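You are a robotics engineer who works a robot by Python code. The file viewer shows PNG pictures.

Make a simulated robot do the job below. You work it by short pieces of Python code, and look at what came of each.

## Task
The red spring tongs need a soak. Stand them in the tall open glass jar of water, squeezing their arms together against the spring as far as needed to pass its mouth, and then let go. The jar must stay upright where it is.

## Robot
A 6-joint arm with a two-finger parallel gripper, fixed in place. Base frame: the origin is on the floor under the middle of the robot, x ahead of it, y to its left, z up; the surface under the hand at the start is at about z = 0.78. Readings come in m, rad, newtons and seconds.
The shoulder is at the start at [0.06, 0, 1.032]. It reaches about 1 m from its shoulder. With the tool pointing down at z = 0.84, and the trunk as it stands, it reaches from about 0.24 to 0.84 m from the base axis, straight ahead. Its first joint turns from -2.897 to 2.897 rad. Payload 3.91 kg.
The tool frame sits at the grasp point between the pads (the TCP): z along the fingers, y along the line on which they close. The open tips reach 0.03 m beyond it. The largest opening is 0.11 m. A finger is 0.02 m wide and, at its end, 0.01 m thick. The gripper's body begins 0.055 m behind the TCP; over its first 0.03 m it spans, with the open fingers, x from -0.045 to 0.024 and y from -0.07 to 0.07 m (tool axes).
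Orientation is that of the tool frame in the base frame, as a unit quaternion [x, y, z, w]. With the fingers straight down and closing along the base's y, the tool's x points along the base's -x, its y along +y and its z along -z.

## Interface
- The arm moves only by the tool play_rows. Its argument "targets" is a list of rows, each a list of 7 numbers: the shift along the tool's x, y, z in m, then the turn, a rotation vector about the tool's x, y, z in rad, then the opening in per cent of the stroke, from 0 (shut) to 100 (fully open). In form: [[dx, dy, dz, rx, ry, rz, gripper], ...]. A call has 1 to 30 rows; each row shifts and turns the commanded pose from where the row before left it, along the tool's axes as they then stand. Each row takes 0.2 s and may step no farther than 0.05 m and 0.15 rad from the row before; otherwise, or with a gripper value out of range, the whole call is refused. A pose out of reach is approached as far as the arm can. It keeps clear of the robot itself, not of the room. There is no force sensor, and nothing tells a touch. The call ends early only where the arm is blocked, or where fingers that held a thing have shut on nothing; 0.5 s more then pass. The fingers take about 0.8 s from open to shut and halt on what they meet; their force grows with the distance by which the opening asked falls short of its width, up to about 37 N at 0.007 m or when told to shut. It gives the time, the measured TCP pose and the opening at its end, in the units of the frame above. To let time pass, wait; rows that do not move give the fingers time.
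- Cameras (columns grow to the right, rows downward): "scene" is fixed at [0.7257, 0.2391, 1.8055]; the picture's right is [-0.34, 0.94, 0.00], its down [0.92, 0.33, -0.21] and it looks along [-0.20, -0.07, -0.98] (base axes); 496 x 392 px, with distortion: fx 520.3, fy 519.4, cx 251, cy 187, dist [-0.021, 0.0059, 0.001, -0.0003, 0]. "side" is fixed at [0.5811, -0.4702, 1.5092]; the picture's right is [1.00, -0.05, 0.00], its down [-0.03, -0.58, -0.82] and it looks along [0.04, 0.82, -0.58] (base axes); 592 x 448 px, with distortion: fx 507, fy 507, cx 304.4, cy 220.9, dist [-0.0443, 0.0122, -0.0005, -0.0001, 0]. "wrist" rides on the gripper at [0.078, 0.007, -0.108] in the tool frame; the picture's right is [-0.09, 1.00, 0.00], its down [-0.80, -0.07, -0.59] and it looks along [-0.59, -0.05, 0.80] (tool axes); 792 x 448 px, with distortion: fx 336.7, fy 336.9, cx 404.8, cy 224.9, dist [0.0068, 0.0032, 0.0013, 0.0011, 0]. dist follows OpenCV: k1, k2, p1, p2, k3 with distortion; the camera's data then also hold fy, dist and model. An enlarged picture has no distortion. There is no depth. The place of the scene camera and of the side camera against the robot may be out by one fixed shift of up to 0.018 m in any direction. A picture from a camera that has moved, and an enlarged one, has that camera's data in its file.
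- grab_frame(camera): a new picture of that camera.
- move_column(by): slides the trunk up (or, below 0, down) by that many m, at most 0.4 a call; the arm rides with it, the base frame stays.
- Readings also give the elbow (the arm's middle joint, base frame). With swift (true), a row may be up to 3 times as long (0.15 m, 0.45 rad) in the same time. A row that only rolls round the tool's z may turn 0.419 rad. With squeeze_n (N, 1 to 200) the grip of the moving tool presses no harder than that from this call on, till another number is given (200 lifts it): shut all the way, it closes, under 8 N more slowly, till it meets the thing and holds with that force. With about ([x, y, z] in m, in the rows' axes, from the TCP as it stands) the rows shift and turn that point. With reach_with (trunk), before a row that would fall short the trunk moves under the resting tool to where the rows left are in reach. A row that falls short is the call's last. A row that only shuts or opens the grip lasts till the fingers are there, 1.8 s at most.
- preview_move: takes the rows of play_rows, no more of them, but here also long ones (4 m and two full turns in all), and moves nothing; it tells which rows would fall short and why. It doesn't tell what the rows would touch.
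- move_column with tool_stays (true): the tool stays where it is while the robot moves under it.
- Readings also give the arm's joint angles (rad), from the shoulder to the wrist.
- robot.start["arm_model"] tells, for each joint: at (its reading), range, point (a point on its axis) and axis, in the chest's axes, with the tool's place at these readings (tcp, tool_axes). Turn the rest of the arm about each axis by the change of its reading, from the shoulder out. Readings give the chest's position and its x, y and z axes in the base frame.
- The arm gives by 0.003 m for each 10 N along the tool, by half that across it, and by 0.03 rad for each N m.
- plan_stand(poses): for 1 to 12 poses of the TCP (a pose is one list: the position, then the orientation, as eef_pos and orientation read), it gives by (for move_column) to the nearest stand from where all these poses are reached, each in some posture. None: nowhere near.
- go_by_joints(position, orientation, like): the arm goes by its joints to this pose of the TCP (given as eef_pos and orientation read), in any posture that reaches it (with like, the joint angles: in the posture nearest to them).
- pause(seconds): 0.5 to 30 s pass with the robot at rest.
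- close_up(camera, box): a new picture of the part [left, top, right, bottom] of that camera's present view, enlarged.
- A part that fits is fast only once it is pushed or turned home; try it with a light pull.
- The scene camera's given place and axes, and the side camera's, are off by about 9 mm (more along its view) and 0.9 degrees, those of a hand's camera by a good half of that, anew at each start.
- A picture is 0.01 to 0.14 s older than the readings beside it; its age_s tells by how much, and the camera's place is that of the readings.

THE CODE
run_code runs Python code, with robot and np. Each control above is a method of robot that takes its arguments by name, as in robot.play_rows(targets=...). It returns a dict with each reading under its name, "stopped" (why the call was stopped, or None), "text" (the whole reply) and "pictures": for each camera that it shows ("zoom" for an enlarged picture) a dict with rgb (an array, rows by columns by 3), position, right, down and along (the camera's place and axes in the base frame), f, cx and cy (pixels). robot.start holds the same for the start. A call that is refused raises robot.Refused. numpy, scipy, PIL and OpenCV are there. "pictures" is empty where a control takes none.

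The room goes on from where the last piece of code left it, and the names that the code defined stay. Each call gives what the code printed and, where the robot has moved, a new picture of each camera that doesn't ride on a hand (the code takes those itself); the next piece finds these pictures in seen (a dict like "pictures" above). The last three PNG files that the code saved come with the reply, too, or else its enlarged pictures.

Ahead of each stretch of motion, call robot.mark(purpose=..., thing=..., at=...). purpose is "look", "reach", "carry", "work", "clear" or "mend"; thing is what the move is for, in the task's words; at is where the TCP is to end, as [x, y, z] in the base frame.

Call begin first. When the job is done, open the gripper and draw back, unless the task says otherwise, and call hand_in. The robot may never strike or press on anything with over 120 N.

Request:
begin()

```text
The code runs in /workdir/runs/start0.
time_s: 0.0
eef_pos: [0.4428, 0.2012, 1.1879]
orientation: [0.0, 1.0, 0.0, 0.0]
opening: 0.1099
joint angles: [-0.635, 0.278, 0.0, 1.34, 0.0, 1.524, 0.635]
elbow: [0.1167, 0.0426, 1.46]
trunk travel left (down, up): [-0.447, 0.093]
chest position: [0.0002, 0.0012, 1.0315]
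chest axes: [[1.0, 0.0004, -0.0005], [-0.0004, 1.0, -0.0006], [0.0005, 0.0006, 1.0]]
at 0 s; pictures: scene, side
```

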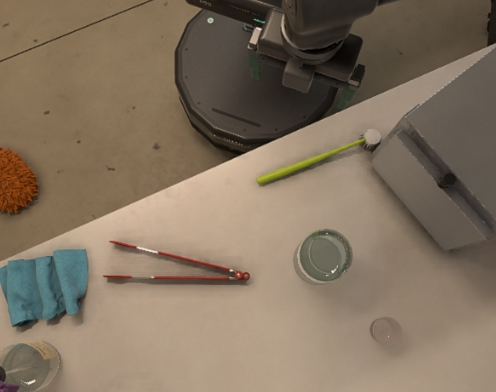

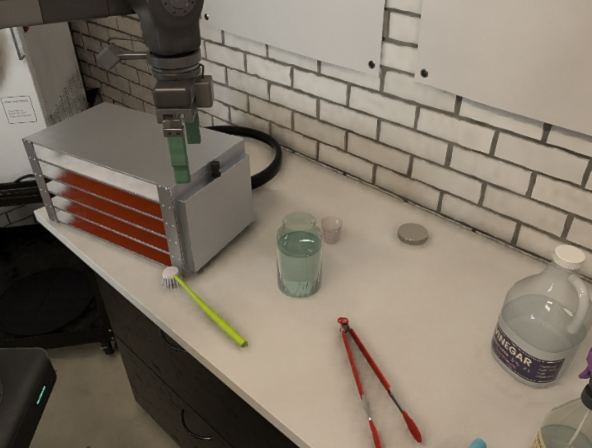

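```python
print({k:(v if k!='pictures' else list(v)) for k,v in robot.start.items()})
from PIL import Image
def sv(r,name,cam=None):
    p=r['pictures']; p=p[cam or list(p)[0]]
    Image.fromarray(p['rgb']).save(name); return p
Z={}
Z['sc_t']=sv(robot.close_up(camera='scene',box=[90,205,270,325]),'a.png')
Z['si_t']=sv(robot.close_up(camera='side',box=[300,300,460,448]),'b.png')
Z['w0']=sv(robot.grab_frame(camera='wrist'),'c.png')
for k,p in Z.items(): print(k,{a:(b if a!='rgb' else b.shape) for a,b in p.items()})
```

```text
{'stopped': None, 'text': 'time_s: 0.0\neef_pos: [0.4428, 0.2012, 1.1879]\norientation: [0.0, 1.0, 0.0, 0.0]\nopening: 0.1099\njoint angles: [-0.635, 0.278, 0.0, 1.34, 0.0, 1.524, 0.635]\nelbow: [0.1167, 0.0426, 1.46]\ntrunk travel left (down, up): [-0.447, 0.093]\nchest position: [0.0002, 0.0012, 1.0315]\nchest axes: [[1.0, 0.0004, -0.0005], [-0.0004, 1.0, -0.0006], [0.0005, 0.0006, 1.0]]', 'time_s': 0.0, 'eef_pos': [0.4428, 0.2012, 1.1879], 'orientation': [0.0, 1.0, 0.0, 0.0], 'opening': 0.1099, 'joint angles': [-0.635, 0.278, 0.0, 1.34, 0.0, 1.524, 0.635], 'elbow': [0.1167, 0.0426, 1.46], 'trunk travel left (down, up)': [-0.447, 0.093], 'chest position': [0.0002, 0.0012, 1.0315], 'chest axes': [[1.0, 0.0004, -0.0005], [-0.0004, 1.0, -0.0006], [0.0005, 0.0006, 1.0]], 'pictures': ['scene', 'wrist', 'side'], 'arm_model': {'at': [-0.63547, 0.27716, 0.0, 1.34059, -0.00017, 1.52385, 0.63513], 'range': [[-2.86234, 2.86234], [-1.46608, 2.05949], [0.0, 0.0], [0.03491, 2.6529], [-2.86234, 2.86234], [-2.00713, 2.00713], [-3.00197, 3.00197]], 'point': [[0.0596, -0.0005, -0.1799], [0.0595, -0.0007, 0.0001], [0.0878, 0.0202, 0.1243], [0.1153, 0.0404, 0.4275], [0.206, 0.1073, 0.3722], [0.4415, 0.2001, 0.3609], [0.4415, 0.2001, 0.2909]], 'axis': [[0.0005, 0.0006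, -1.0], [-0.5936, 0.8048, 0.0002], [0.0, 0.0, 0.0], [-0.5936, 0.8048, 0.0002], [0.8039, 0.593, -0.0462], [-0.5936, 0.8047, 0.0001], [0.0005, 0.0005, -1.0]], 'slides': [False, False, False, False, False, False, False], 'tcp': [0.4416, 0.2002, 0.1559], 'tool_axes': [[-1.0, -0.0004, -0.0005], [-0.0004, 1.0, 0.0005], [0.0005, 0.0005, -1.0]]}}
sc_t {'position': array([0.7257, 0.2391, 1.8055]), 'right': array([-0.3397,  0.9405,  0.    ]), 'down': array([ 0.9199,  0.3322, -0.2085]), 'along': array([-0.1961, -0.0708, -0.978 ]), 'f': 1430.4, 'cx': 443.6, 'cy': -21.3, 'age_s': 0.022, 'rgb': (388, 496, 3)}
si_t {'position': array([ 0.5811, -0.4702,  1.5092]), 'right': array([ 0.9986, -0.052 ,  0.    ]), 'down': array([-0.03  , -0.5765, -0.8165]), 'along': array([ 0.0424,  0.8154, -0.5773]), 'f': 1512.8, 'cx': 67.3, 'cy': -236.3, 'age_s': 0.033, 'rgb': (450, 592, 3)}
w0 {'position': array([0.3645, 0.2084, 1.2938]), 'right': array([ 8.740e-02,  9.962e-01, -3.000e-04]), 'down': array([ 0.8021, -0.0703,  0.5931]), 'along': array([ 0.5907, -0.052 , -0.8052]), 'f': 336.7, 'cx': 404.8, 'cy': 224.9, 'fy': 336.9, 'dist': array([0.0068, 0.0032, 0.0013, 0.0011, 0.    ]), 'model': 'radial', 'age_s': 0.03, 'rgb': (448, 792, 3)}
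at 0 s; pictures: a.png, b.png, c.png
```

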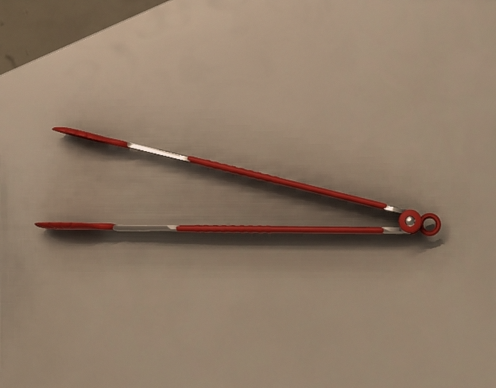

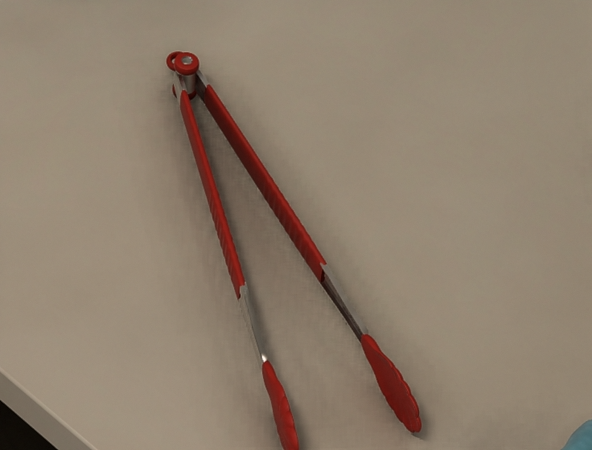

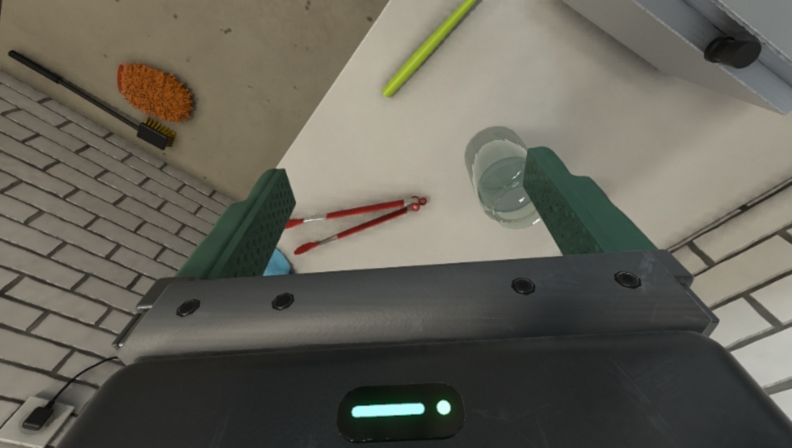

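```python
Z['sc_j']=sv(robot.close_up(camera='scene',box=[280,220,370,292]),'a.png')
Z['si_j']=sv(robot.close_up(camera='side',box=[235,200,365,305]),'b.png')
Z['w_j']=sv(robot.close_up(camera='wrist',box=[390,115,590,240]),'c.png')
for k,p in Z.items(): print(k,{a:(b if a!='rgb' else b.shape) for a,b in p.items()})
for k,p in robot.start['pictures'].items(): print(k,{a:(b if a!='rgb' else b.shape) for a,b in p.items()})
```

```text
sc_t {'position': array([0.7257, 0.2391, 1.8055]), 'right': array([-0.3397,  0.9405,  0.    ]), 'down': array([ 0.9199,  0.3322, -0.2085]), 'along': array([-0.1961, -0.0708, -0.978 ]), 'f': 1430.4, 'cx': 443.6, 'cy': -21.3, 'age_s': 0.022, 'rgb': (388, 496, 3)}
si_t {'position': array([ 0.5811, -0.4702,  1.5092]), 'right': array([ 0.9986, -0.052 ,  0.    ]), 'down': array([-0.03  , -0.5765, -0.8165]), 'along': array([ 0.0424,  0.8154, -0.5773]), 'f': 1512.8, 'cx': 67.3, 'cy': -236.3, 'age_s': 0.033, 'rgb': (450, 592, 3)}
w0 {'position': array([0.3645, 0.2084, 1.2938]), 'right': array([ 8.740e-02,  9.962e-01, -3.000e-04]), 'down': array([ 0.8021, -0.0703,  0.5931]), 'along': array([ 0.5907, -0.052 , -0.8052]), 'f': 336.7, 'cx': 404.8, 'cy': 224.9, 'fy': 336.9, 'dist': array([0.0068, 0.0032, 0.0013, 0.0011, 0.    ]), 'model': 'radial', 'age_s': 0.03, 'rgb': (448, 792, 3)}
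sc_j {'position': array([0.7257, 0.2391, 1.8055]), 'right': array([-0.3397,  0.9405,  0.    ]), 'down': array([ 0.9199,  0.3322, -0.2085]), 'along': array([-0.1961, -0.0708, -0.978 ]), 'f': 2792.0, 'cx': -149.9, 'cy': -177.4, 'age_s': 0.022, 'rgb': (388, 496, 3)}
si_j {'position': array([ 0.5811, -0.4702,  1.5092]), 'right': array([ 0.9986, -0.052 ,  0.    ]), 'down': array([-0.03  , -0.5765, -0.8165]), 'along': array([ 0.0424,  0.8154, -0.5773]), 'f': 2170.1, 'cx': 314.7, 'cy': 89.4, 'age_s': 0.033, 'rgb': (450, 592, 3)}
w_j {'position': array([0.3645, 0.2084, 1.2938]), 'right': array([ 8.740e-02,  9.962e-01, -3.000e-04]), 'down': array([ 0.8021, -0.0703,  0.5931]), 'along': array([ 0.5907, -0.052 , -0.8052]), 'f': 1204.0, 'cx': 92.7, 'cy': 393.0, 'age_s': 0.03, 'rgb': (447, 792, 3)}
scene {'position': array([0.7257, 0.2391, 1.8055]), 'right': array([-0.3397,  0.9405,  0.    ]), 'down': array([ 0.9199,  0.3322, -0.2085]), 'along': array([-0.1961, -0.0708, -0.978 ]), 'f': 520.3, 'cx': 251.0, 'cy': 187.0, 'fy': 519.4, 'dist': array([-0.021 ,  0.0059,  0.001 , -0.0003,  0.    ]), 'model': 'radial', 'age_s': 0.022, 'rgb': (392, 496, 3)}
wrist {'position': array([0.3645, 0.2084, 1.2938]), 'right': array([ 8.740e-02,  9.962e-01, -3.000e-04]), 'down': array([ 0.8021, -0.0703,  0.5931]), 'along': array([ 0.5907, -0.052 , -0.8052]), 'f': 336.7, 'cx': 404.8, 'cy': 224.9, 'fy': 336.9, 'dist': array([0.0068, 0.0032, 0.0013, 0.0011, 0.    ]), 'model': 'radial', 'age_s': 0.03, 'rgb': (448, 792, 3)}
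side {'position': array([ 0.5811, -0.4702,  1.5092]), 'right': array([ 0.9986, -0.052 ,  0.    ]), 'down': array([-0.03  , -0.5765, -0.8165]), 'along': array([ 0.0424,  0.8154, -0.5773]), 'f': 507.0, 'cx': 304.4, 'cy': 220.9, 'fy': 507.0, 'dist': array([-0.0443,  0.0122, -0.0005, -0.0001,  0.    ]), 'model': 'radial', 'age_s': 0.033, 'rgb': (448, 592, 3)}
at 0 s; pictures: a.png, b.png, c.png
```

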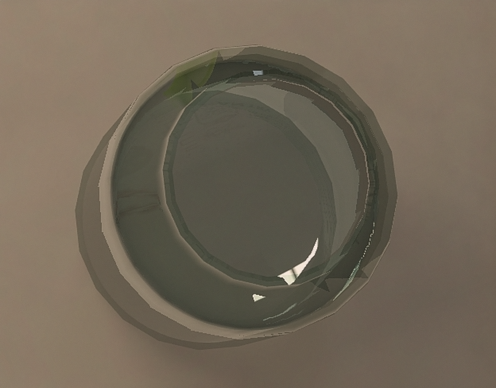

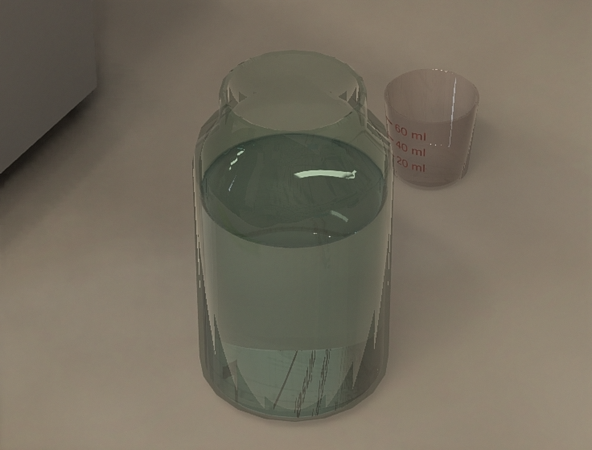

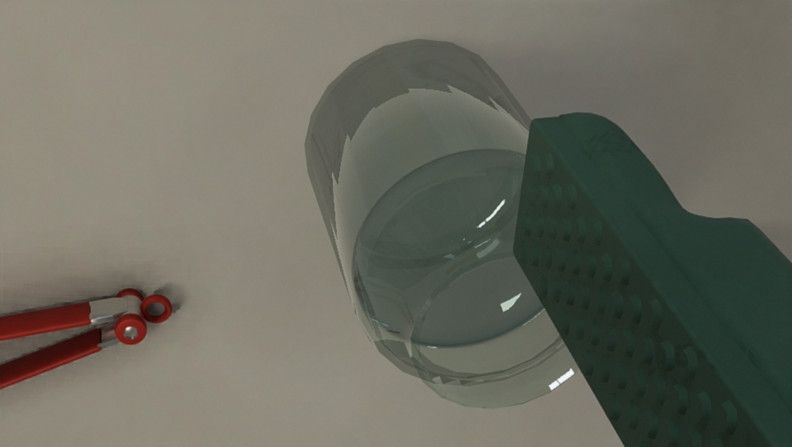

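```python
import cv2
from scipy.spatial.transform import Rotation as Rot
def ray(p,u,v):
    f=p['f']; fy=p.get('fy',f)
    if 'dist' in p:
        K=np.array([[f,0,p['cx']],[0,fy,p['cy']],[0,0,1.]])
        x,y=cv2.undistortPoints(np.array([[[u,v]]],float),K,np.array(p['dist']))[0,0]
    else: x,y=(u-p['cx'])/f,(v-p['cy'])/fy
    d=x*np.array(p['right'])+y*np.array(p['down'])+np.array(p['along'])
    return np.array(p['position']),d/np.linalg.norm(d)
def onz(p,u,v,z):
    o,d=ray(p,u,v); return o+d*(z-o[2])/d[2]
def proj(p,P):
    P=np.atleast_2d(P)-np.array(p['position'])
    c=np.stack([P@p['right'],P@p['down'],P@p['along']],1)
    f=p['f']; K=np.array([[f,0,p['cx']],[0,p.get('fy',f),p['cy']],[0,0,1.]])
    return cv2.projectPoints(c,np.zeros(3),np.zeros(3),K,np.array(p.get('dist',np.zeros(5))))[0][:,0]
def tri(*obs):
    A=np.zeros((3,3));b=np.zeros(3);rs=[ray(*o) for o in obs]
    for o,d in rs:
        M=np.eye(3)-np.outer(d,d);A+=M;b+=M@o
    P=np.linalg.solve(A,b)
    return P.round(4),[round(float(np.linalg.norm(np.cross(P-o,d))),4) for o,d in rs]
np.set_printoptions(suppress=True,precision=4)
h=[(Z['sc_t'],410.5,221),(Z['si_t'],187,61),(Z['w_j'],131,332)]
print('hinge top',tri(*h),tri(h[0],h[1]),tri(h[0],h[2]),tri(h[1],h[2]))
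t=[(Z['sc_t'],35,224),(Z['si_t'],417,431),(Z['w0'],295,252)]
print('tip far',tri(*t),tri(t[0],t[1]),tri(t[0],t[2]),tri(t[1],t[2]))
for z in (0.78,0.79,0.80):
  print(z,[onz(Z['sc_t'],*q,z) for q in [(410.5,221),(35,224),(53,128),(441,224)]])
print('mouth',tri((Z['sc_j'],268,182),(Z['si_j'],293,88)))
```

```text
hinge top (array([0.6926, 0.201 , 0.799 ]), [0.0022, 0.0007, 0.0026]) (array([0.693 , 0.2031, 0.7974]), [0.0005, 0.0005]) (array([0.6935, 0.2007, 0.7966]), [0.0023, 0.0023]) (array([0.6913, 0.1988, 0.8013]), [0.0008, 0.0008])
tip far (array([ 0.7834, -0.0463,  0.7863]), [0.0019, 0.0017, 0.0015]) (array([ 0.7836, -0.0453,  0.7835]), [0.0013, 0.0013]) (array([ 0.7843, -0.0463,  0.7864]), [0.0014, 0.0014]) (array([ 0.7819, -0.0472,  0.788 ]), [0.0009, 0.0009])
0.78 [array([0.6929, 0.2024, 0.78  ]), array([ 0.7851, -0.0467,  0.78  ]), array([ 0.7182, -0.0614,  0.78  ]), array([0.6875, 0.2234, 0.78  ])]
0.79 [array([0.6932, 0.2027, 0.79  ]), array([ 0.7845, -0.0439,  0.79  ]), array([ 0.7183, -0.0585,  0.79  ]), array([0.6879, 0.2235, 0.79  ])]
0.8 [array([0.6935, 0.2031, 0.8   ]), array([ 0.7839, -0.0411,  0.8   ]), array([ 0.7183, -0.0555,  0.8   ]), array([0.6883, 0.2237, 0.8   ])]
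mouth (array([0.614 , 0.3364, 0.939 ]), [0.0009, 0.0009])
at 0 s; pictures: none, as the robot has not moved
```

```python
def pose(r): return np.array(r['eef_pos']),Rot.from_quat(r['orientation'])
def overlay(p,pts,name,s=2,lines=None):
    im=cv2.resize(p['rgb'],None,fx=s,fy=s,interpolation=cv2.INTER_CUBIC).copy()
    im=np.clip((im/255.)**0.7*255,0,255).astype(np.uint8)
    if pts is not None and len(pts):
      for u,v in proj(p,np.array(pts)):
        cv2.circle(im,(int(round((u+.5)*s-.5)),int(round((v+.5)*s-.5))),2,(255,255,0),-1)
    Image.fromarray(im).save(name)
def fingerpts(r):
    P,R=pose(r);o=r['opening']/2
    return np.array([P+R.apply([x,s*(o+t),0.03]) for s in(-1,1) for t in (0,0.01) for x in(-.01,.01)])
fp=fingerpts(robot.start)
Z['sc_f']=robot.close_up(camera='scene',box=[235,25,375,135])['pictures']['zoom']
Z['si_f']=robot.close_up(camera='side',box=[130,105,250,195])['pictures']['zoom']
overlay(Z['sc_f'],fp,'a.png');overlay(Z['si_f'],fp,'b.png');overlay(Z['w0'],fp,'c.png')
```

```text
at 0 s; pictures: a.png, b.png, c.png
```

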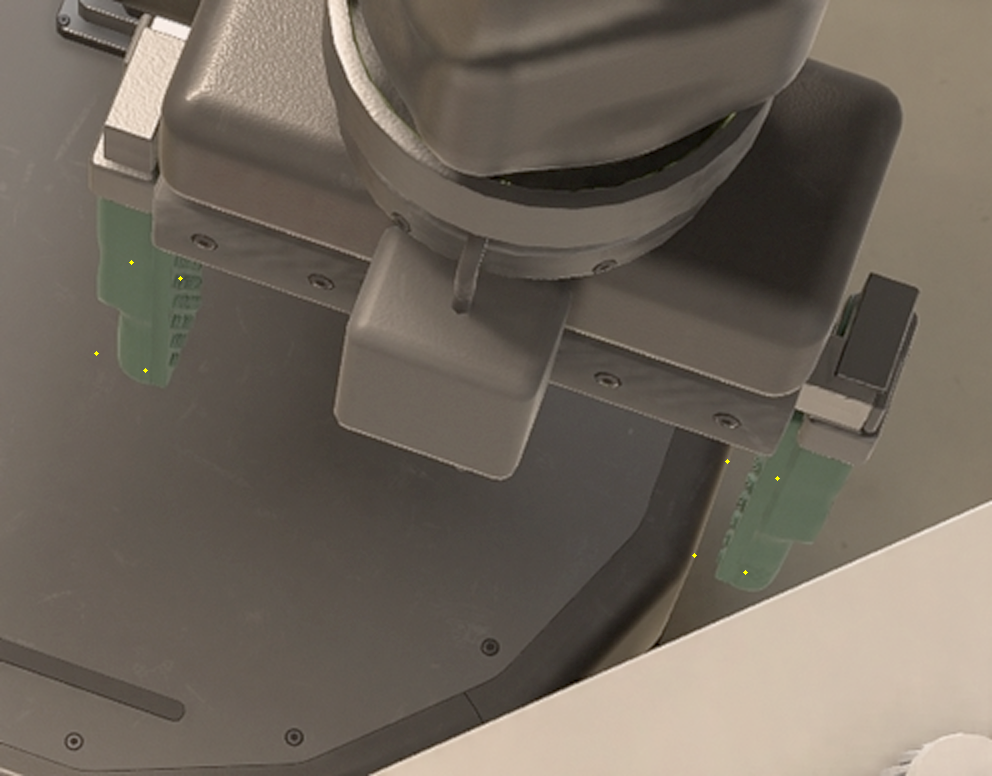

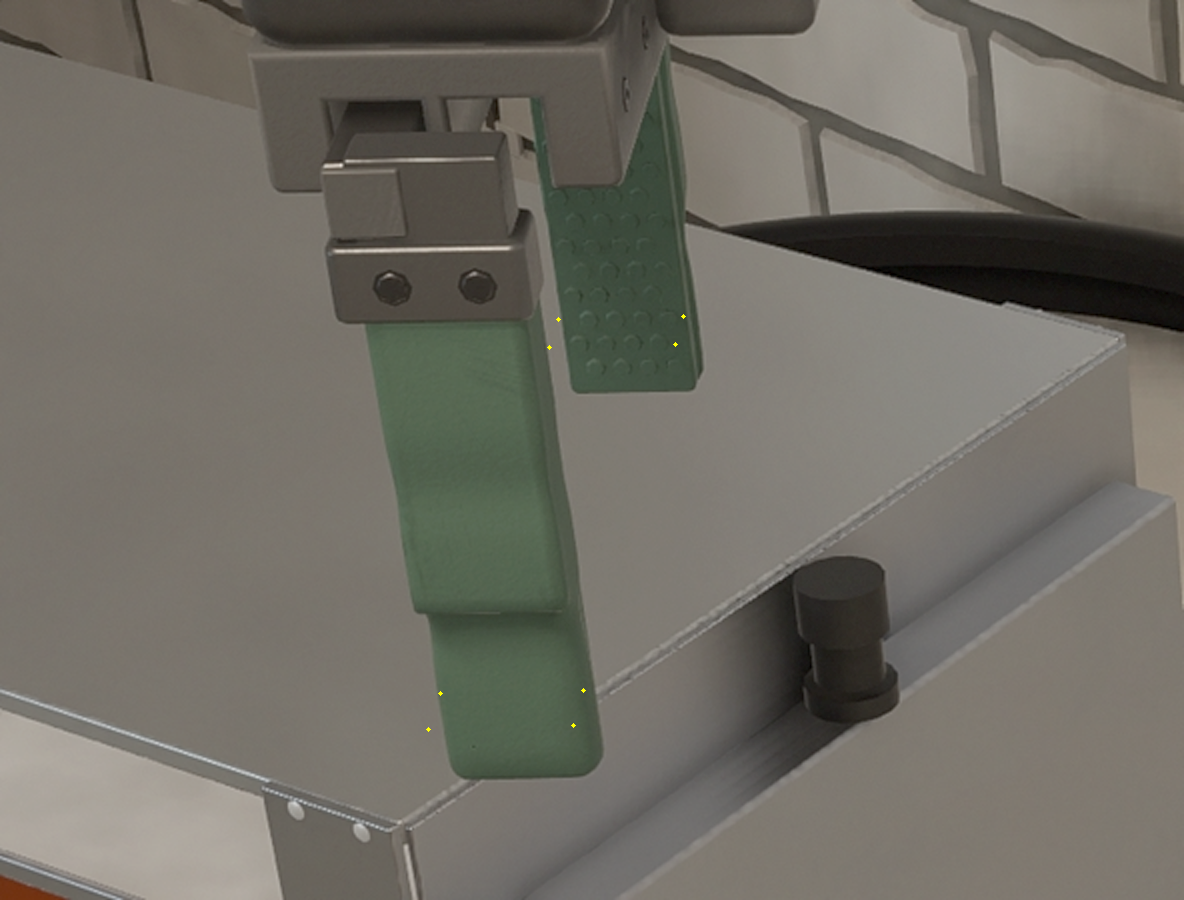

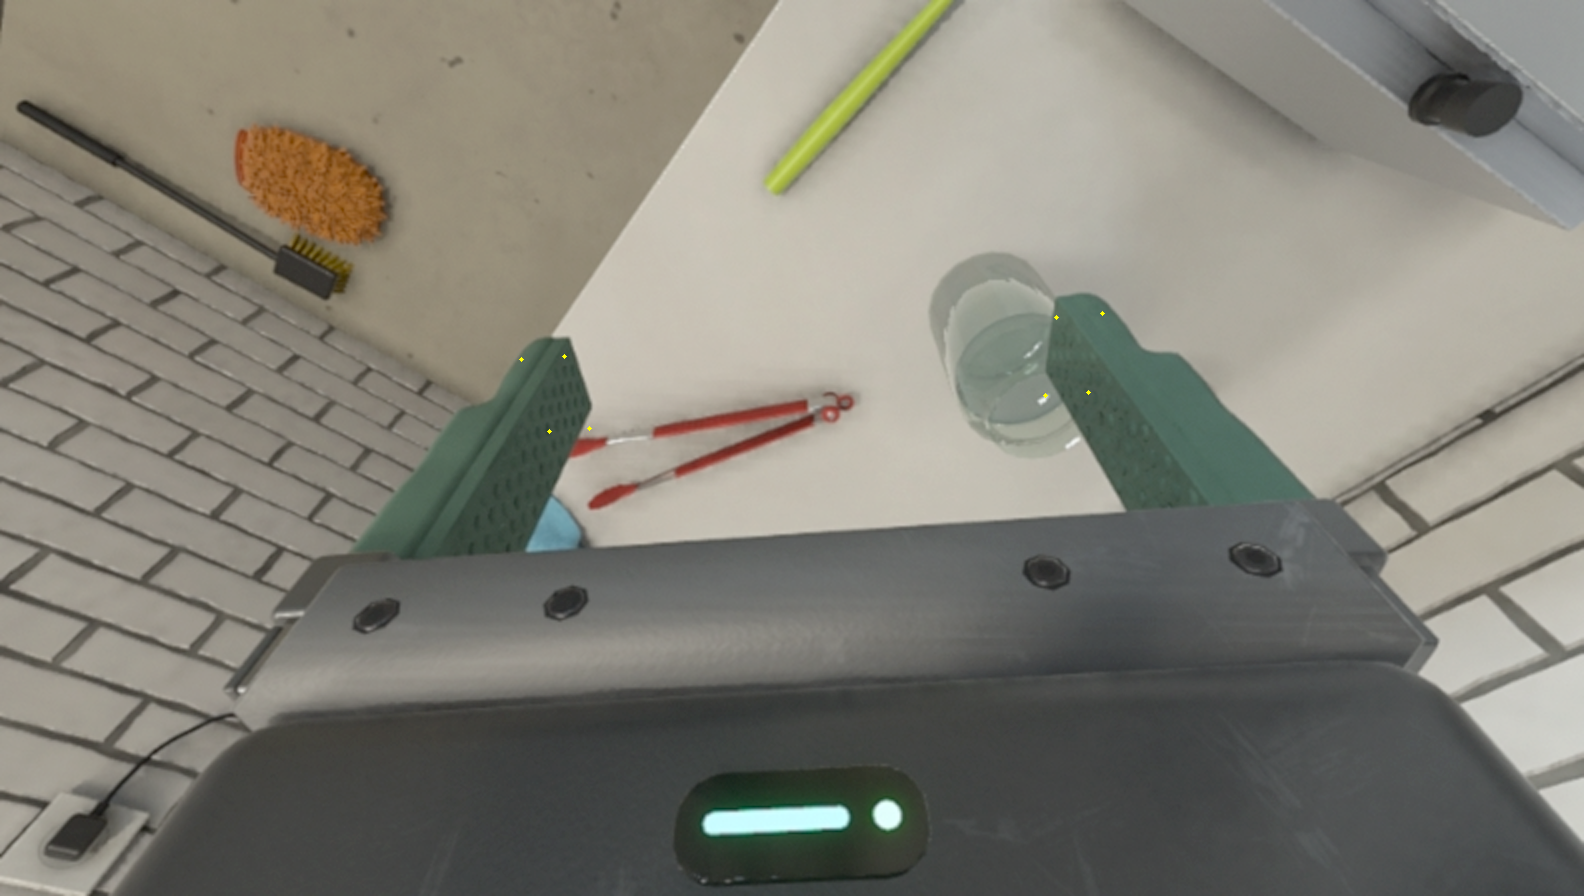

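```python
S0=robot.start['pictures']
print('counter edge',onz(S0['scene'],0,262,.777),onz(S0['scene'],496,42,.777))
print('wall',onz(S0['side'],545,258,.777),onz(S0['side'],285,150,.777))
print('vinegar',onz(S0['side'],528,352,.777),'cup',onz(S0['side'],331,238,.777))
print('knob',tri((S0['scene'],449,180),(S0['side'],215,164),(S0['wrist'],745,53)))
print('dehyd',onz(S0['side'],190,277,.777),onz(S0['side'],253,225,.777),onz(S0['side'],173,190,.97),onz(S0['side'],243,140,.97))
Z['sc_b']=robot.close_up(camera='scene',box=[250,115,390,225])['pictures']['zoom']
Z['si_b']=robot.close_up(camera='side',box=[140,255,280,360])['pictures']['zoom']
Z['w_t']=robot.close_up(camera='wrist',box=[275,175,440,268])['pictures']['zoom']
overlay(Z['sc_b'],None,'a.png');overlay(Z['si_b'],None,'b.png');overlay(Z['w_t'],None,'c.png')
```

```text
counter edge [ 0.8294 -0.2489  0.777 ] [0.0366 0.5542 0.777 ]
wall [1.1768 0.3884 0.777 ] [0.5943 0.9499 0.777 ]
vinegar [1.0255 0.1235 0.777 ] cup [0.6946 0.49   0.777 ]
knob (array([0.4414, 0.4769, 0.9904]), [0.0015, 0.0016, 0.0019])
dehyd [0.3762 0.3664 0.777 ] [0.507 0.553 0.777] [0.3609 0.4132 0.97  ] [0.4919 0.6326 0.97  ]
at 0 s; pictures: a.png, b.png, c.png
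```

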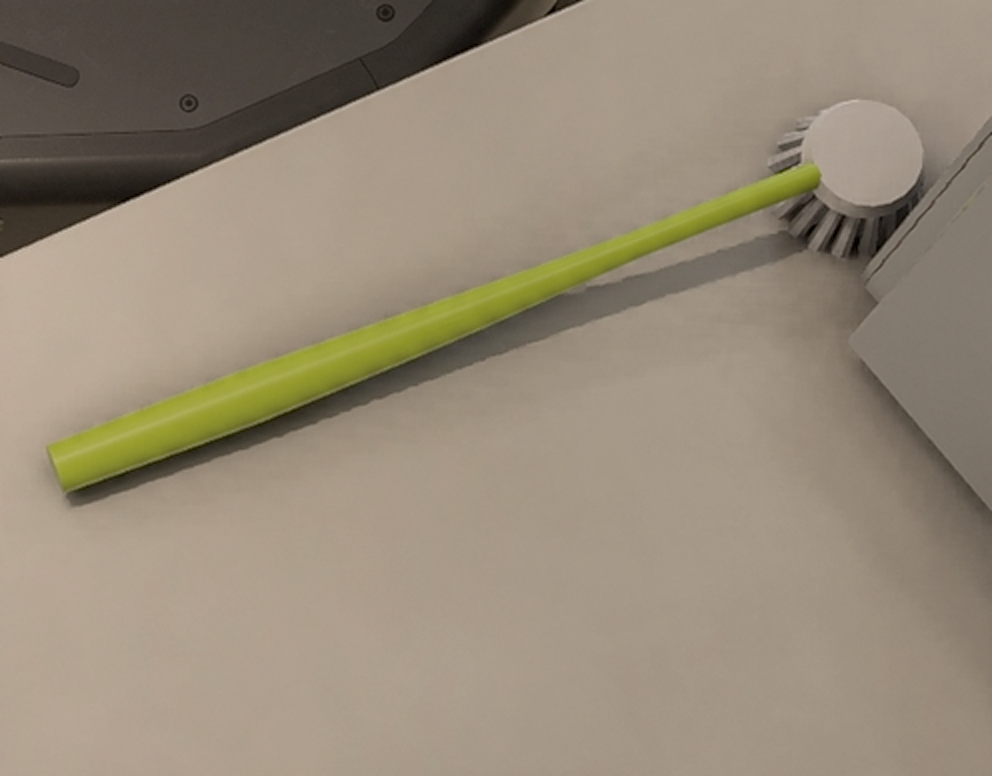

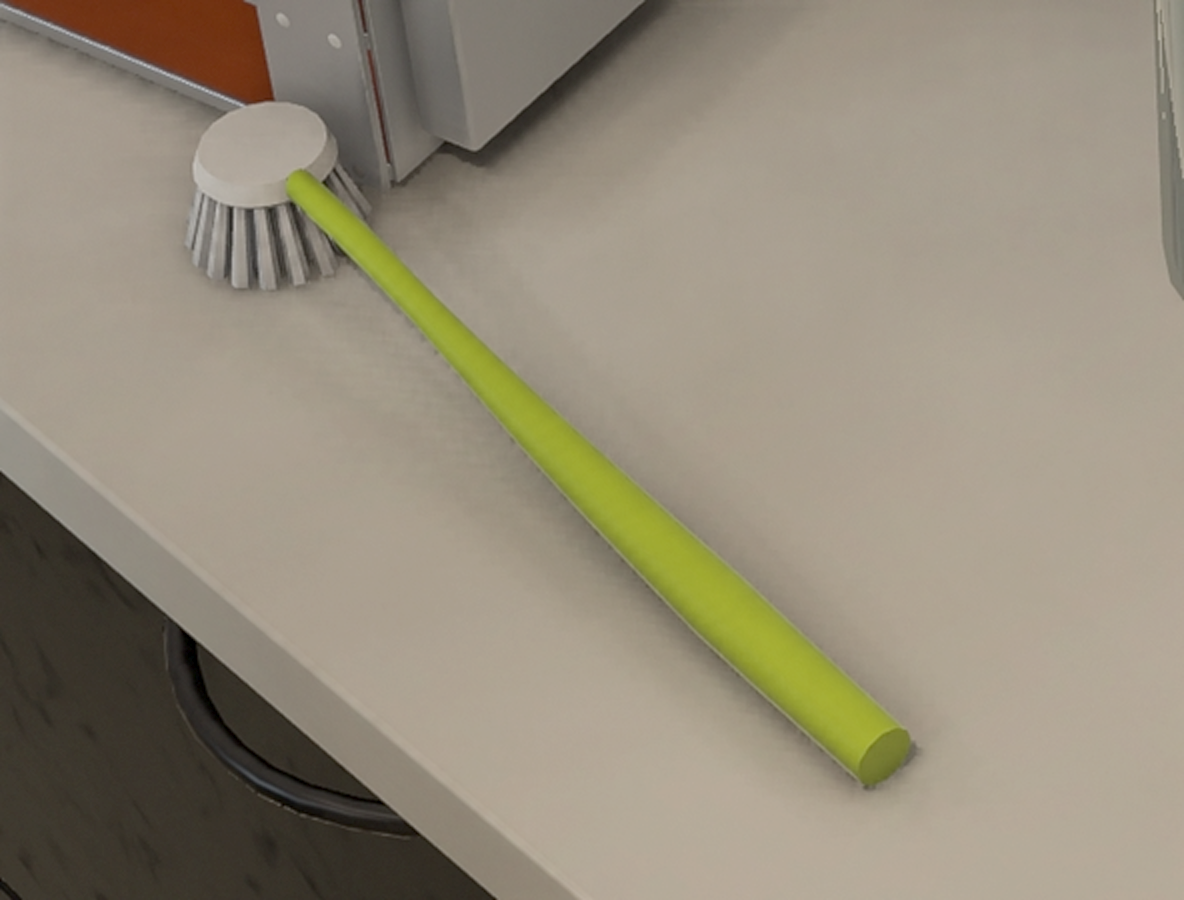

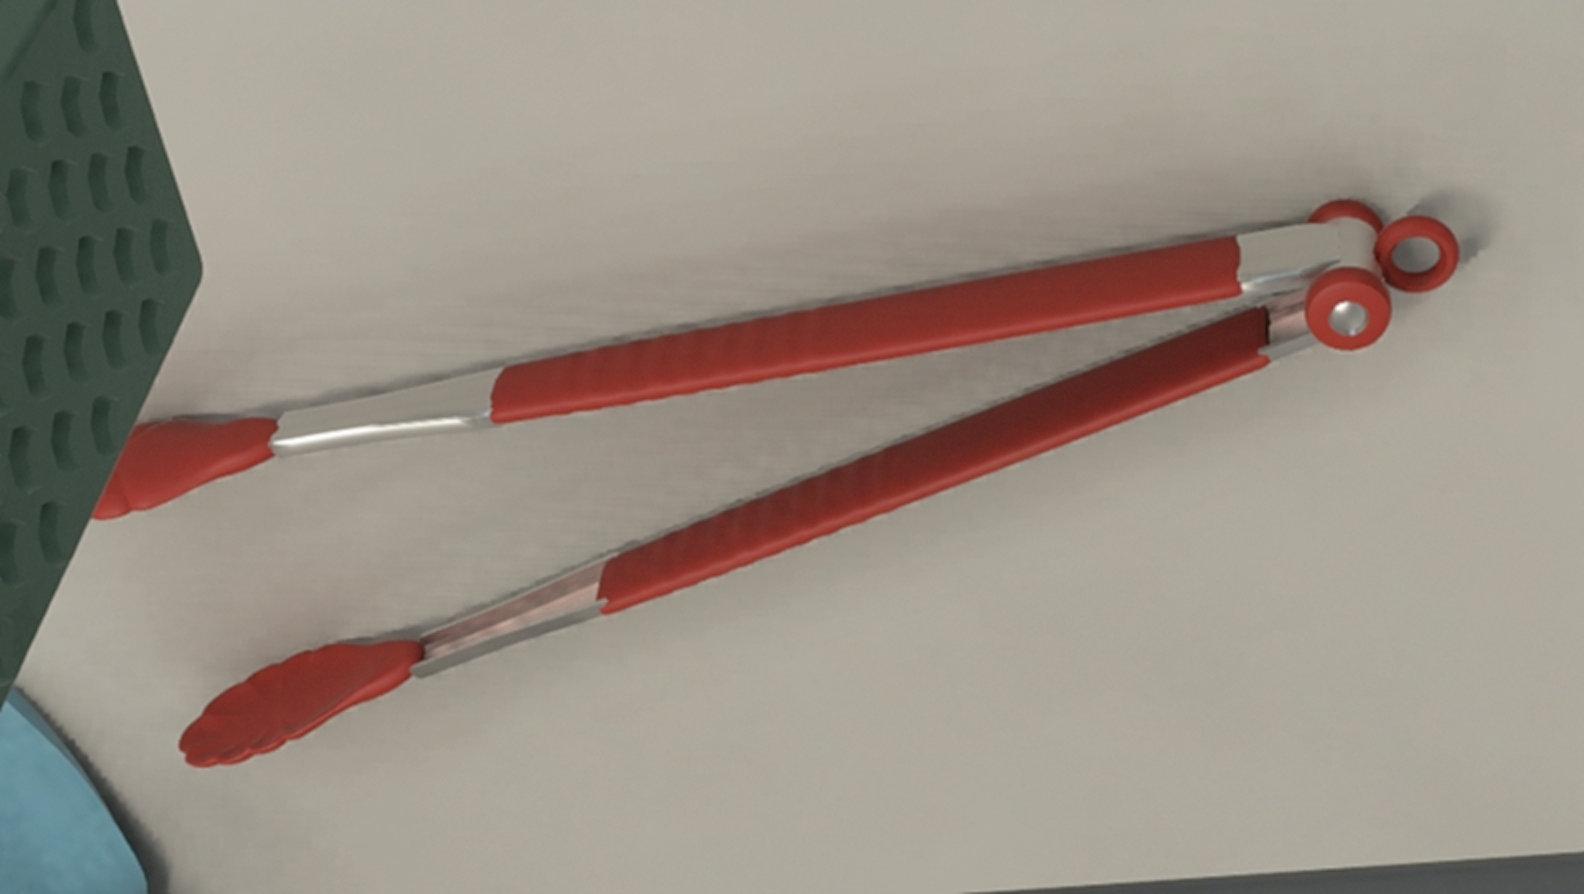

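```python
from scipy.optimize import least_squares
for k,p in Z.items():
    p['cam']={'sc':'scene','si':'side'}.get(k[:2],'wrist')
    if p['cam']=='wrist': p['Rt']=pose(robot.start)[1]
for k,p in S0.items(): p['cam']=k; p['Rt']=pose(robot.start)[1]
H=lambda u,v:((u+.5)/2-.5,(v+.5)/2-.5)
def tp(r,x,s,t=0,z=0.03):
    P,R=pose(r);return P+R.apply([x,s*(r['opening']/2+t),z])
st=robot.start
known=[(Z['sc_f'],H(167,388),tp(st,-.01,-1)),(Z['sc_f'],H(715,578),tp(st,-.01,1)),
(Z['si_f'],H(572,393),tp(st,.01,1)),(Z['si_f'],H(697,390),tp(st,-.01,1)),
(Z['si_f'],H(452,780),tp(st,.01,-1,.01)),(Z['si_f'],H(597,777),tp(st,-.01,-1,.01)),
(Z['w0'],H(570,337),tp(st,.01,-1)),(Z['w_t'],H(205,270),tp(st,-.01,-1)),(Z['w_j'],(531,118),tp(st,.01,1)),(Z['w_j'],(513,252),tp(st,-.01,1))]
unk={'hinge':[(Z['sc_t'],(410.5,221)),(Z['si_t'],(187,61)),(Z['w_t'],H(1347,316))],
'tipfar':[(Z['sc_t'],(35,224)),(Z['si_t'],(417,431)),(Z['w_t'],H(182,755))],
'ring':[(Z['sc_t'],(430,224)),(Z['w_t'],H(1417,254))],
'slf':[(Z['sc_t'],(177,228)),(Z['si_t'],(325,265)),(Z['w_t'],H(603,610))],
'sln':[(Z['sc_t'],(189,159)),(Z['si_t'],(243,286)),(Z['w_t'],H(492,418))],
'brend':[(Z['sc_b'],H(57,469)),(Z['si_b'],H(885,755)),(Z['w0'],H(773,187))],
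'brhead':[(Z['sc_b'],H(863,153)),(Z['si_b'],H(262,143))],
'knob':[(S0['scene'],(450,179)),(Z['si_f'],H(840,578)),(Z['w0'],H(1495,108))]}
CI={'scene':0,'side':1,'wrist':2}
CX=np.zeros(18)
def cor(p,x=None):
    x=CX if x is None else x
    c=x[6*CI[p['cam']]:][:6];t,w=c[:3],c[3:]
    if p['cam']=='wrist': t=p['Rt'].apply(t);w=p['Rt'].apply(w)
    R=Rot.from_rotvec(w);q=dict(p);q['position']=np.array(p['position'])+t
    for k in('right','down','along'):q[k]=R.apply(p[k])
    return q
def ba():
    global CX,PT
    names=list(unk)
    x0=np.concatenate([np.zeros(21)]+[tri(*[(p,*uv) for p,uv in unk[n]])[0] for n in names])
    def res(x):
        sh=x[18:21]
        r=[(x[0:3]-sh)/.006,x[3:6]/.009,(x[6:9]-sh)/.006,x[9:12]/.009,x[12:15]/.0035,x[15:18]/.006,sh/.007]
        def e(p,uv,P,s):
            q=cor(p,x);d=np.linalg.norm(P-q['position'])
            return (proj(q,P)[0]-uv)/p['f']*d/s
        for p,uv,P in known:r.append(e(p,uv,P,.0008))
        for i,n in enumerate(names):
            for p,uv in unk[n]: r.append(e(p,uv,x[21+3*i:24+3*i],.0008))
        return np.concatenate(r)
    s=least_squares(res,x0,x_scale=.01);CX=s.x[:18]
    sd=np.sqrt(np.diag(np.linalg.inv(s.jac.T@s.jac)))
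    print('cost',s.cost,len(s.fun),'max',np.abs(s.fun).max());print(CX.reshape(3,6))
    PT={n:s.x[21+3*i:24+3*i] for i,n in enumerate(names)}
    for i,n in enumerate(names):print(n,PT[n],sd[21+3*i:24+3*i])
    return s
s=ba()
print('mouth',tri((cor(Z['sc_j']),268,182),(cor(Z['si_j']),293,88)))
o,d=ray(cor(Z['w_t']),*H(1345,232));print('hinge bottom',o+d*(PT['hinge'][0]-o[0])/d[0])
print('tipnear',onz(cor(Z['sc_t']),53,128,PT['tipfar'][2]))
```

```text
cost 12.2980617040719 85 max 1.6601456794119294
[[ 0.0038 -0.0036  0.0034  0.0003  0.007   0.0051]
 [-0.0035  0.0052  0.0096 -0.0035 -0.0076  0.0033]
 [-0.0027 -0.0018 -0.0042 -0.006  -0.0028  0.0002]]
hinge [0.6909 0.1996 0.8123] [0.0022 0.0016 0.0034]
tipfar [ 0.7822 -0.0451  0.8002] [0.0029 0.0022 0.0039]
ring [0.6875 0.2128 0.7981] [0.0023 0.0017 0.0039]
slf [0.7508 0.0499 0.8058] [0.0026 0.0018 0.0036]
sln [0.7038 0.039  0.8052] [0.0023 0.0018 0.0035]
brend [0.5026 0.1699 0.789 ] [0.0016 0.0015 0.0033]
brhead [0.3402 0.3551 0.8113] [0.0019 0.0023 0.0037]
knob [0.4413 0.4693 1.0062] [0.0011 0.0021 0.0022]
mouth (array([0.6121, 0.3316, 0.9518]), [0.0012, 0.0012])
hinge bottom [0.6909 0.1998 0.7832]
tipnear [ 0.7166 -0.0599  0.8002]
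at 0 s; pictures: none, as the robot has not moved
```

```python
def circ(c,r,z,n=36):
    a=np.linspace(0,2*np.pi,n,endpoint=False);return np.stack([c[0]+r*np.cos(a),c[1]+r*np.sin(a),z+0*a],1)
J=np.array([0.6121,0.3316])
jp=np.vstack([circ(J,.033,.952),circ(J,.047,.785)])
overlay(cor(Z['sc_j']),jp,'a.png');overlay(cor(Z['si_j']),jp,'b.png');overlay(cor(Z['w_j']),jp,'c.png')
AM=robot.start['arm_model'];CH=np.array(st['chest position']);CA=np.array(st['chest axes']).T
ids=[0,1,3,4,5,6]
def fk(q,dz=0):
    R=np.eye(3);t=np.zeros(3);pts=[]
    for i in ids:
        a=np.array(AM['axis'][i]);p=np.array(AM['point'][i]);pts.append(R@p+t)
        Ri=Rot.from_rotvec(a/np.linalg.norm(a)*(q[i]-AM['at'][i])).as_matrix()
        t=t+R@(p-Ri@p);R=R@Ri
    c=CH+[0,0,dz]
    return c+CA@(R@AM['tcp']+t),Rot.from_matrix(CA@R@np.array(AM['tool_axes']).T),[c+CA@p for p in pts]
def ik(P,R,q0):
    def f(x):
        q=np.zeros(7);q[ids]=x;p,r,_=fk(q);return np.r_[p-P,.3*(r*R.inv()).as_rotvec()]
    s=least_squares(f,np.array(q0)[ids]);q=np.zeros(7);q[ids]=s.x;return q,np.linalg.norm(s.fun)
hinge=PT['hinge'].copy();hinge[2]=.797
tipc=(PT['tipfar']+[0.7166,-0.0599,0.8])/2
a=tipc-hinge;a[2]=0;L=np.linalg.norm(a);a/=L;print(a,L)
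def Rfrom(z,x):
    z=z/np.linalg.norm(z);x=x-z*(x@z);x/=np.linalg.norm(x);return Rot.from_matrix(np.stack([x,np.cross(z,x),z],1))
dn=np.array([0,0,-1.])
def interp(P0,R0,P1,R1,s): return P0+(P1-P0)*s,Rot.from_rotvec((R1*R0.inv()).as_rotvec()*s)*R0
for sg in(1,-1):
 for th in(20,):
  for hd in(30,55,80,100):
    t=np.radians(th);h=np.array([np.cos(np.radians(hd)),np.sin(np.radians(hd)),0])
    Rg=Rfrom(dn*np.cos(t)+a*np.sin(t),sg*a);Pg=hinge+a*.065-Rg.apply([0,0,.018])
    Rj=Rfrom(h*np.cos(t)+dn*np.sin(t),sg*dn);Pj=np.r_[J,.985]-Rj.apply([0,0,.018])
    W=[pose(st),(Pg,Rg),(Pj+[0,0,.2],Rj),(Pj,Rj)];q=np.array(st['joint angles'])
    print(sg,th,hd)
    for A,B in zip(W,W[1:]):
        qs=[]
        for s_ in np.linspace(0,1,12):
            q,e=ik(*interp(*A,*B,s_),q);qs.append(q)
        print('  ',q.round(2),round(e,4),'min|q5|',np.abs(np.array(qs)[:,5]).min().round(2),'wrist',fk(q)[2][4])
```

```text
[ 0.2262 -0.9741  0.    ] 0.2588411674841427
1 20 30
   [-0.41  1.19  0.    1.   -0.4   1.05 -1.17] 0.0 min|q5| 1.05 wrist [0.6884 0.2106 1.0066]
   [-0.46  0.39  0.    1.51  2.52  0.02 -2.54] 0.0196 min|q5| 0.01 wrist [0.4198 0.2389 1.2487]
   [-0.69  0.74  0.    1.71  0.31 -0.54 -0.21] 0.0 min|q5| 0.01 wrist [0.4306 0.2268 1.0613]
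1 20 55
   [-0.41  1.19  0.    1.   -0.4   1.05 -1.17] 0.0 min|q5| 1.05 wrist [0.6884 0.2106 1.0066]
   [-0.4   0.42  0.    1.35  1.24  0.56 -1.4 ] 0.0 min|q5| 0.56 wrist [0.492  0.1599 1.2613]
   [-0.3   0.75  0.    1.52  1.94  0.66 -2.29] 0.0 min|q5| 0.55 wrist [0.492  0.1599 1.0612]
1 20 80
   [-0.41  1.19  0.    1.   -0.4   1.05 -1.17] 0.0 min|q5| 1.05 wrist [0.6884 0.2106 1.0066]
   [-0.28  0.57  0.    1.14  1.25  1.1  -1.55] 0.0 min|q5| 1.04 wrist [0.5758 0.1252 1.2612]
   [-0.25  0.85  0.    1.29  1.48  1.04 -2.04] 0.0 min|q5| 1.04 wrist [0.5758 0.1252 1.0612]
1 20 100
   [-0.41  1.19  0.    1.   -0.4   1.05 -1.17] 0.0 min|q5| 1.05 wrist [0.6884 0.2106 1.0066]
   [-0.25  0.72  0.    0.89  1.22  1.49 -1.59] 0.0 min|q5| 1.05 wrist [0.6486 0.1252 1.2612]
   [-0.24  0.96  0.    1.05  1.28  1.37 -1.97] 0.0 min|q5| 1.37 wrist [0.6486 0.1252 1.0612]
-1 20 30
   [-0.41  1.19  0.    1.   -0.4   1.05  1.97] 0.0 min|q5| 1.01 wrist [0.6883 0.2106 1.0065]
   [-0.46  0.39  0.    1.51  2.52  0.02  0.6 ] 0.0196 min|q5| 0.01 wrist [0.4198 0.239  1.2488]
   [-0.69  0.74  0.    1.71  0.31 -0.54  2.93] 0.0 min|q5| 0.01 wrist [0.4306 0.2269 1.0613]
-1 20 55
   [-0.41  1.19  0.    1.   -0.4   1.05  1.97] 0.0 min|q5| 1.01 wrist [0.6883 0.2106 1.0065]
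   [-0.4   0.42  0.    1.35  1.24  0.56  1.74] 0.0 min|q5| 0.56 wrist [0.4919 0.16   1.2613]
   [-0.3   0.75  0.    1.52  1.94  0.66  0.86] 0.0 min|q5| 0.55 wrist [0.4919 0.1599 1.0613]
-1 20 80
   [-0.41  1.19  0.    1.   -0.4   1.05  1.97] 0.0 min|q5| 1.01 wrist [0.6883 0.2106 1.0065]
   [-0.28  0.57  0.    1.14  1.25  1.1   1.59] 0.0 min|q5| 1.04 wrist [0.5757 0.1252 1.2613]
   [-0.25  0.85  0.    1.29  1.48  1.04  1.1 ] 0.0 min|q5| 1.04 wrist [0.5757 0.1252 1.0613]
-1 20 100
   [-0.41  1.19  0.    1.   -0.4   1.05  1.97] 0.0 min|q5| 1.01 wrist [0.6883 0.2106 1.0065]
   [-0.25  0.72  0.    0.89  1.22  1.49  1.56] 0.0 min|q5| 1.05 wrist [0.6485 0.1252 1.2613]
   [-0.24  0.96  0.    1.05  1.28  1.37  1.17] 0.0 min|q5| 1.37 wrist [0.6485 0.1252 1.0613]
at 0 s; pictures: a.png, b.png, c.png
```

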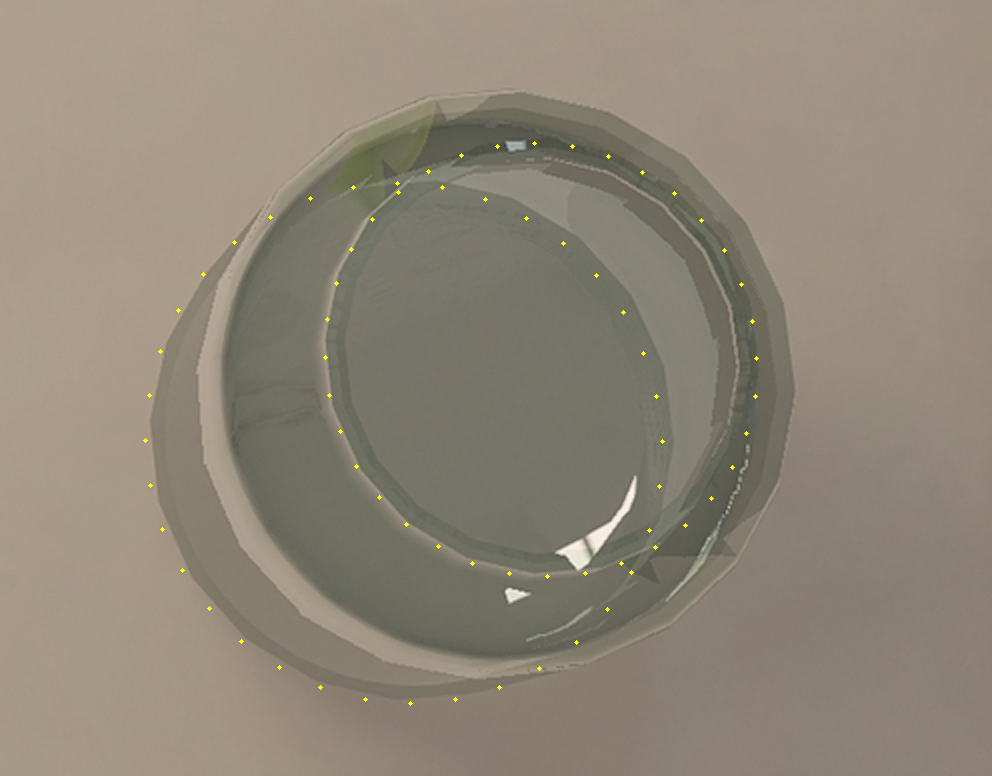

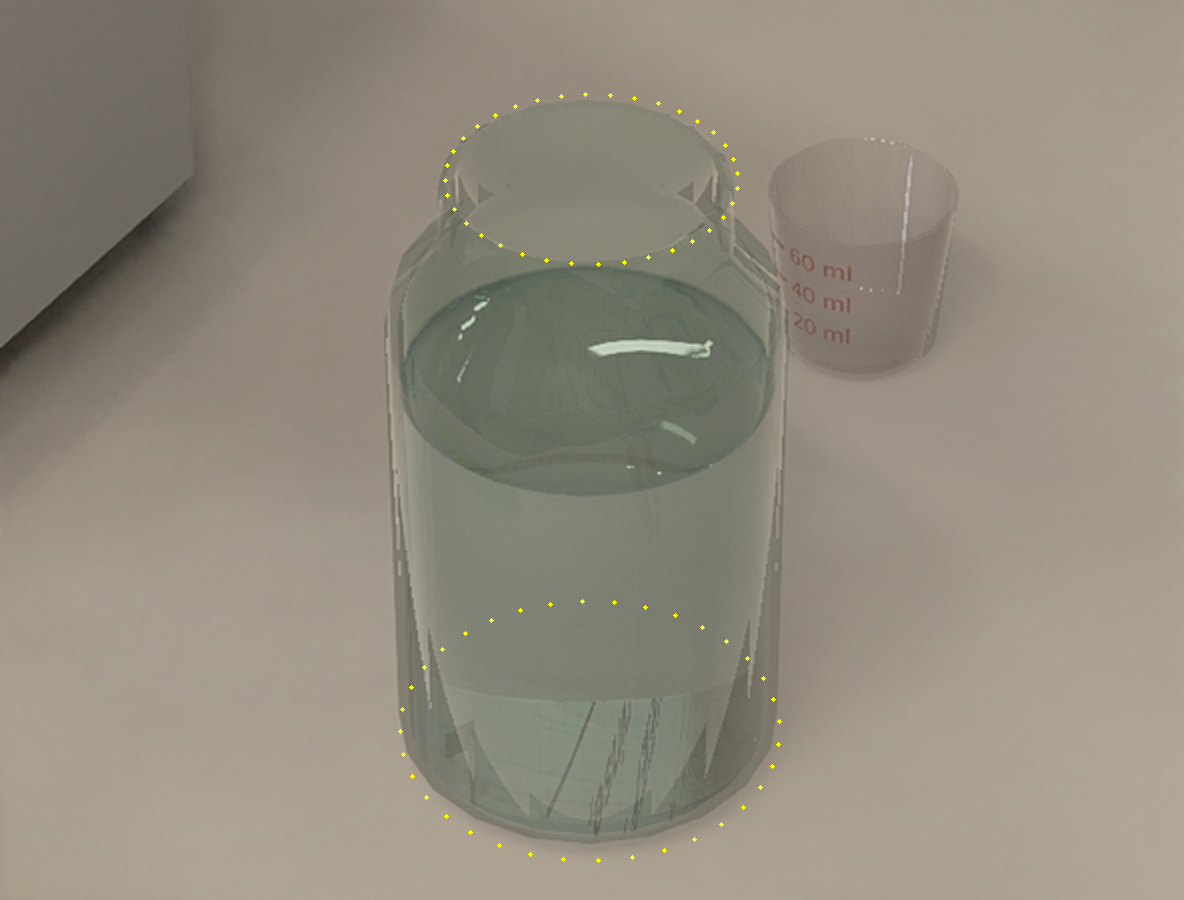

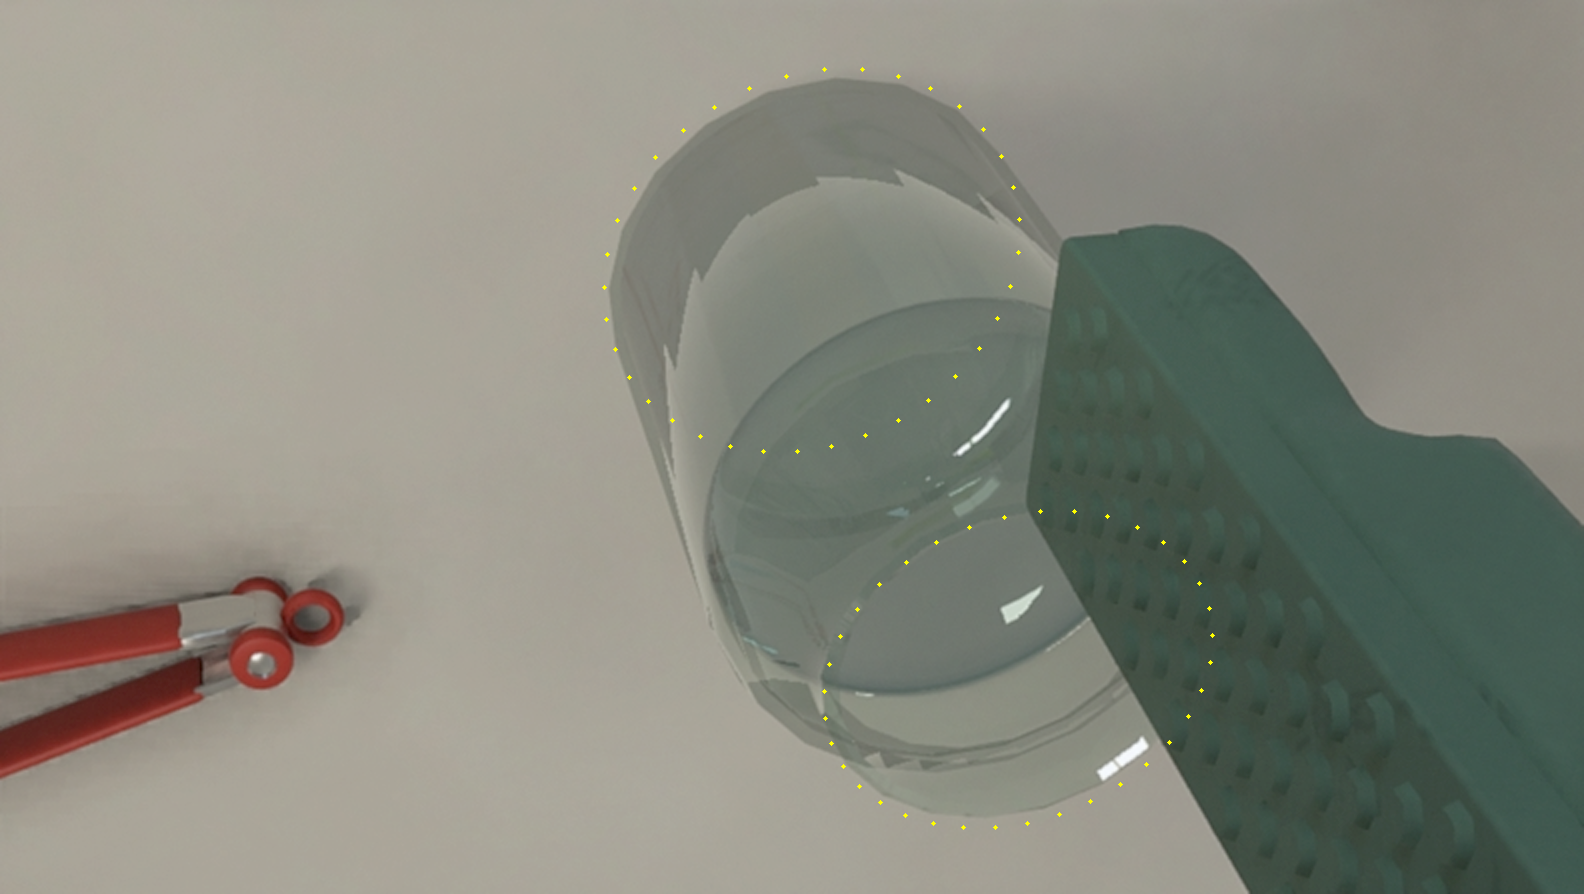

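```python
def prof(n,ramp=3):
    w=np.array([min(1,(i+1)/(ramp+1),(n-i)/(ramp+1)) for i in range(n)]);return np.cumsum(w)/w.sum()
def rows_from(P,R,poses,gs):
    out=[]
    for (p,r),g in zip(poses,np.broadcast_to(gs,len(poses))):
        out.append([*map(float,R.inv().apply(p-P)),*map(float,(R.inv()*r).as_rotvec()),float(g)]);P,R=p,r
    o=np.array(out);print('rows',len(out),'max step',np.linalg.norm(o[:,:3],axis=1).max().round(4),np.linalg.norm(o[:,3:6],axis=1).max().round(3))
    return out
def shot(cam,box=None):
    q=robot.close_up(camera=cam,box=[int(b) for b in box]) if box is not None else robot.grab_frame(camera=cam)
    p=list(q['pictures'].values())[0];p['cam']=cam;p['Rt']=pose(r)[1];return p
t=np.radians(20)
Rg=Rfrom(dn*np.cos(t)+a*np.sin(t),a);Pg=hinge+a*.068-Rg.apply([0,0,.0198])
Pp=Pg-Rg.apply([0,0,.06])
P0,R0=pose(st)
C=Pp-Rg.apply([0,0,.10])+[-.02,-.02,0]
ss=prof(17)
poses=[((1-s)**2*P0+2*s*(1-s)*C+s*s*Pp,interp(P0,R0,Pp,Rg,s)[1]) for s in ss]
rows=rows_from(P0,R0,poses,100-45*ss)
pv=robot.preview_move(targets=rows);print(pv['text']);print(Pg,Pp)
print(np.array([p for p,_ in poses]))
```

```text
rows 17 max step 0.041 0.13
every row is in reach
[0.7047 0.14   0.8156] [0.7001 0.16   0.872 ]
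[[0.4509 0.2002 1.18  ]
 [0.4668 0.1982 1.1645]
 [0.4897 0.1954 1.1418]
 [0.5183 0.1917 1.1127]
 [0.545  0.1882 1.0849]
 [0.5695 0.1848 1.0584]
 [0.592  0.1815 1.0333]
 [0.6124 0.1784 1.0094]
 [0.6308 0.1755 0.9868]
 [0.6471 0.1727 0.9656]
 [0.6614 0.17   0.9456]
 [0.6736 0.1675 0.927 ]
 [0.6837 0.1652 0.9096]
 [0.6918 0.163  0.8936]
 [0.6965 0.1614 0.8824]
 [0.699  0.1604 0.8754]
 [0.7001 0.16   0.872 ]]
at 0 s; pictures: scene, side
```

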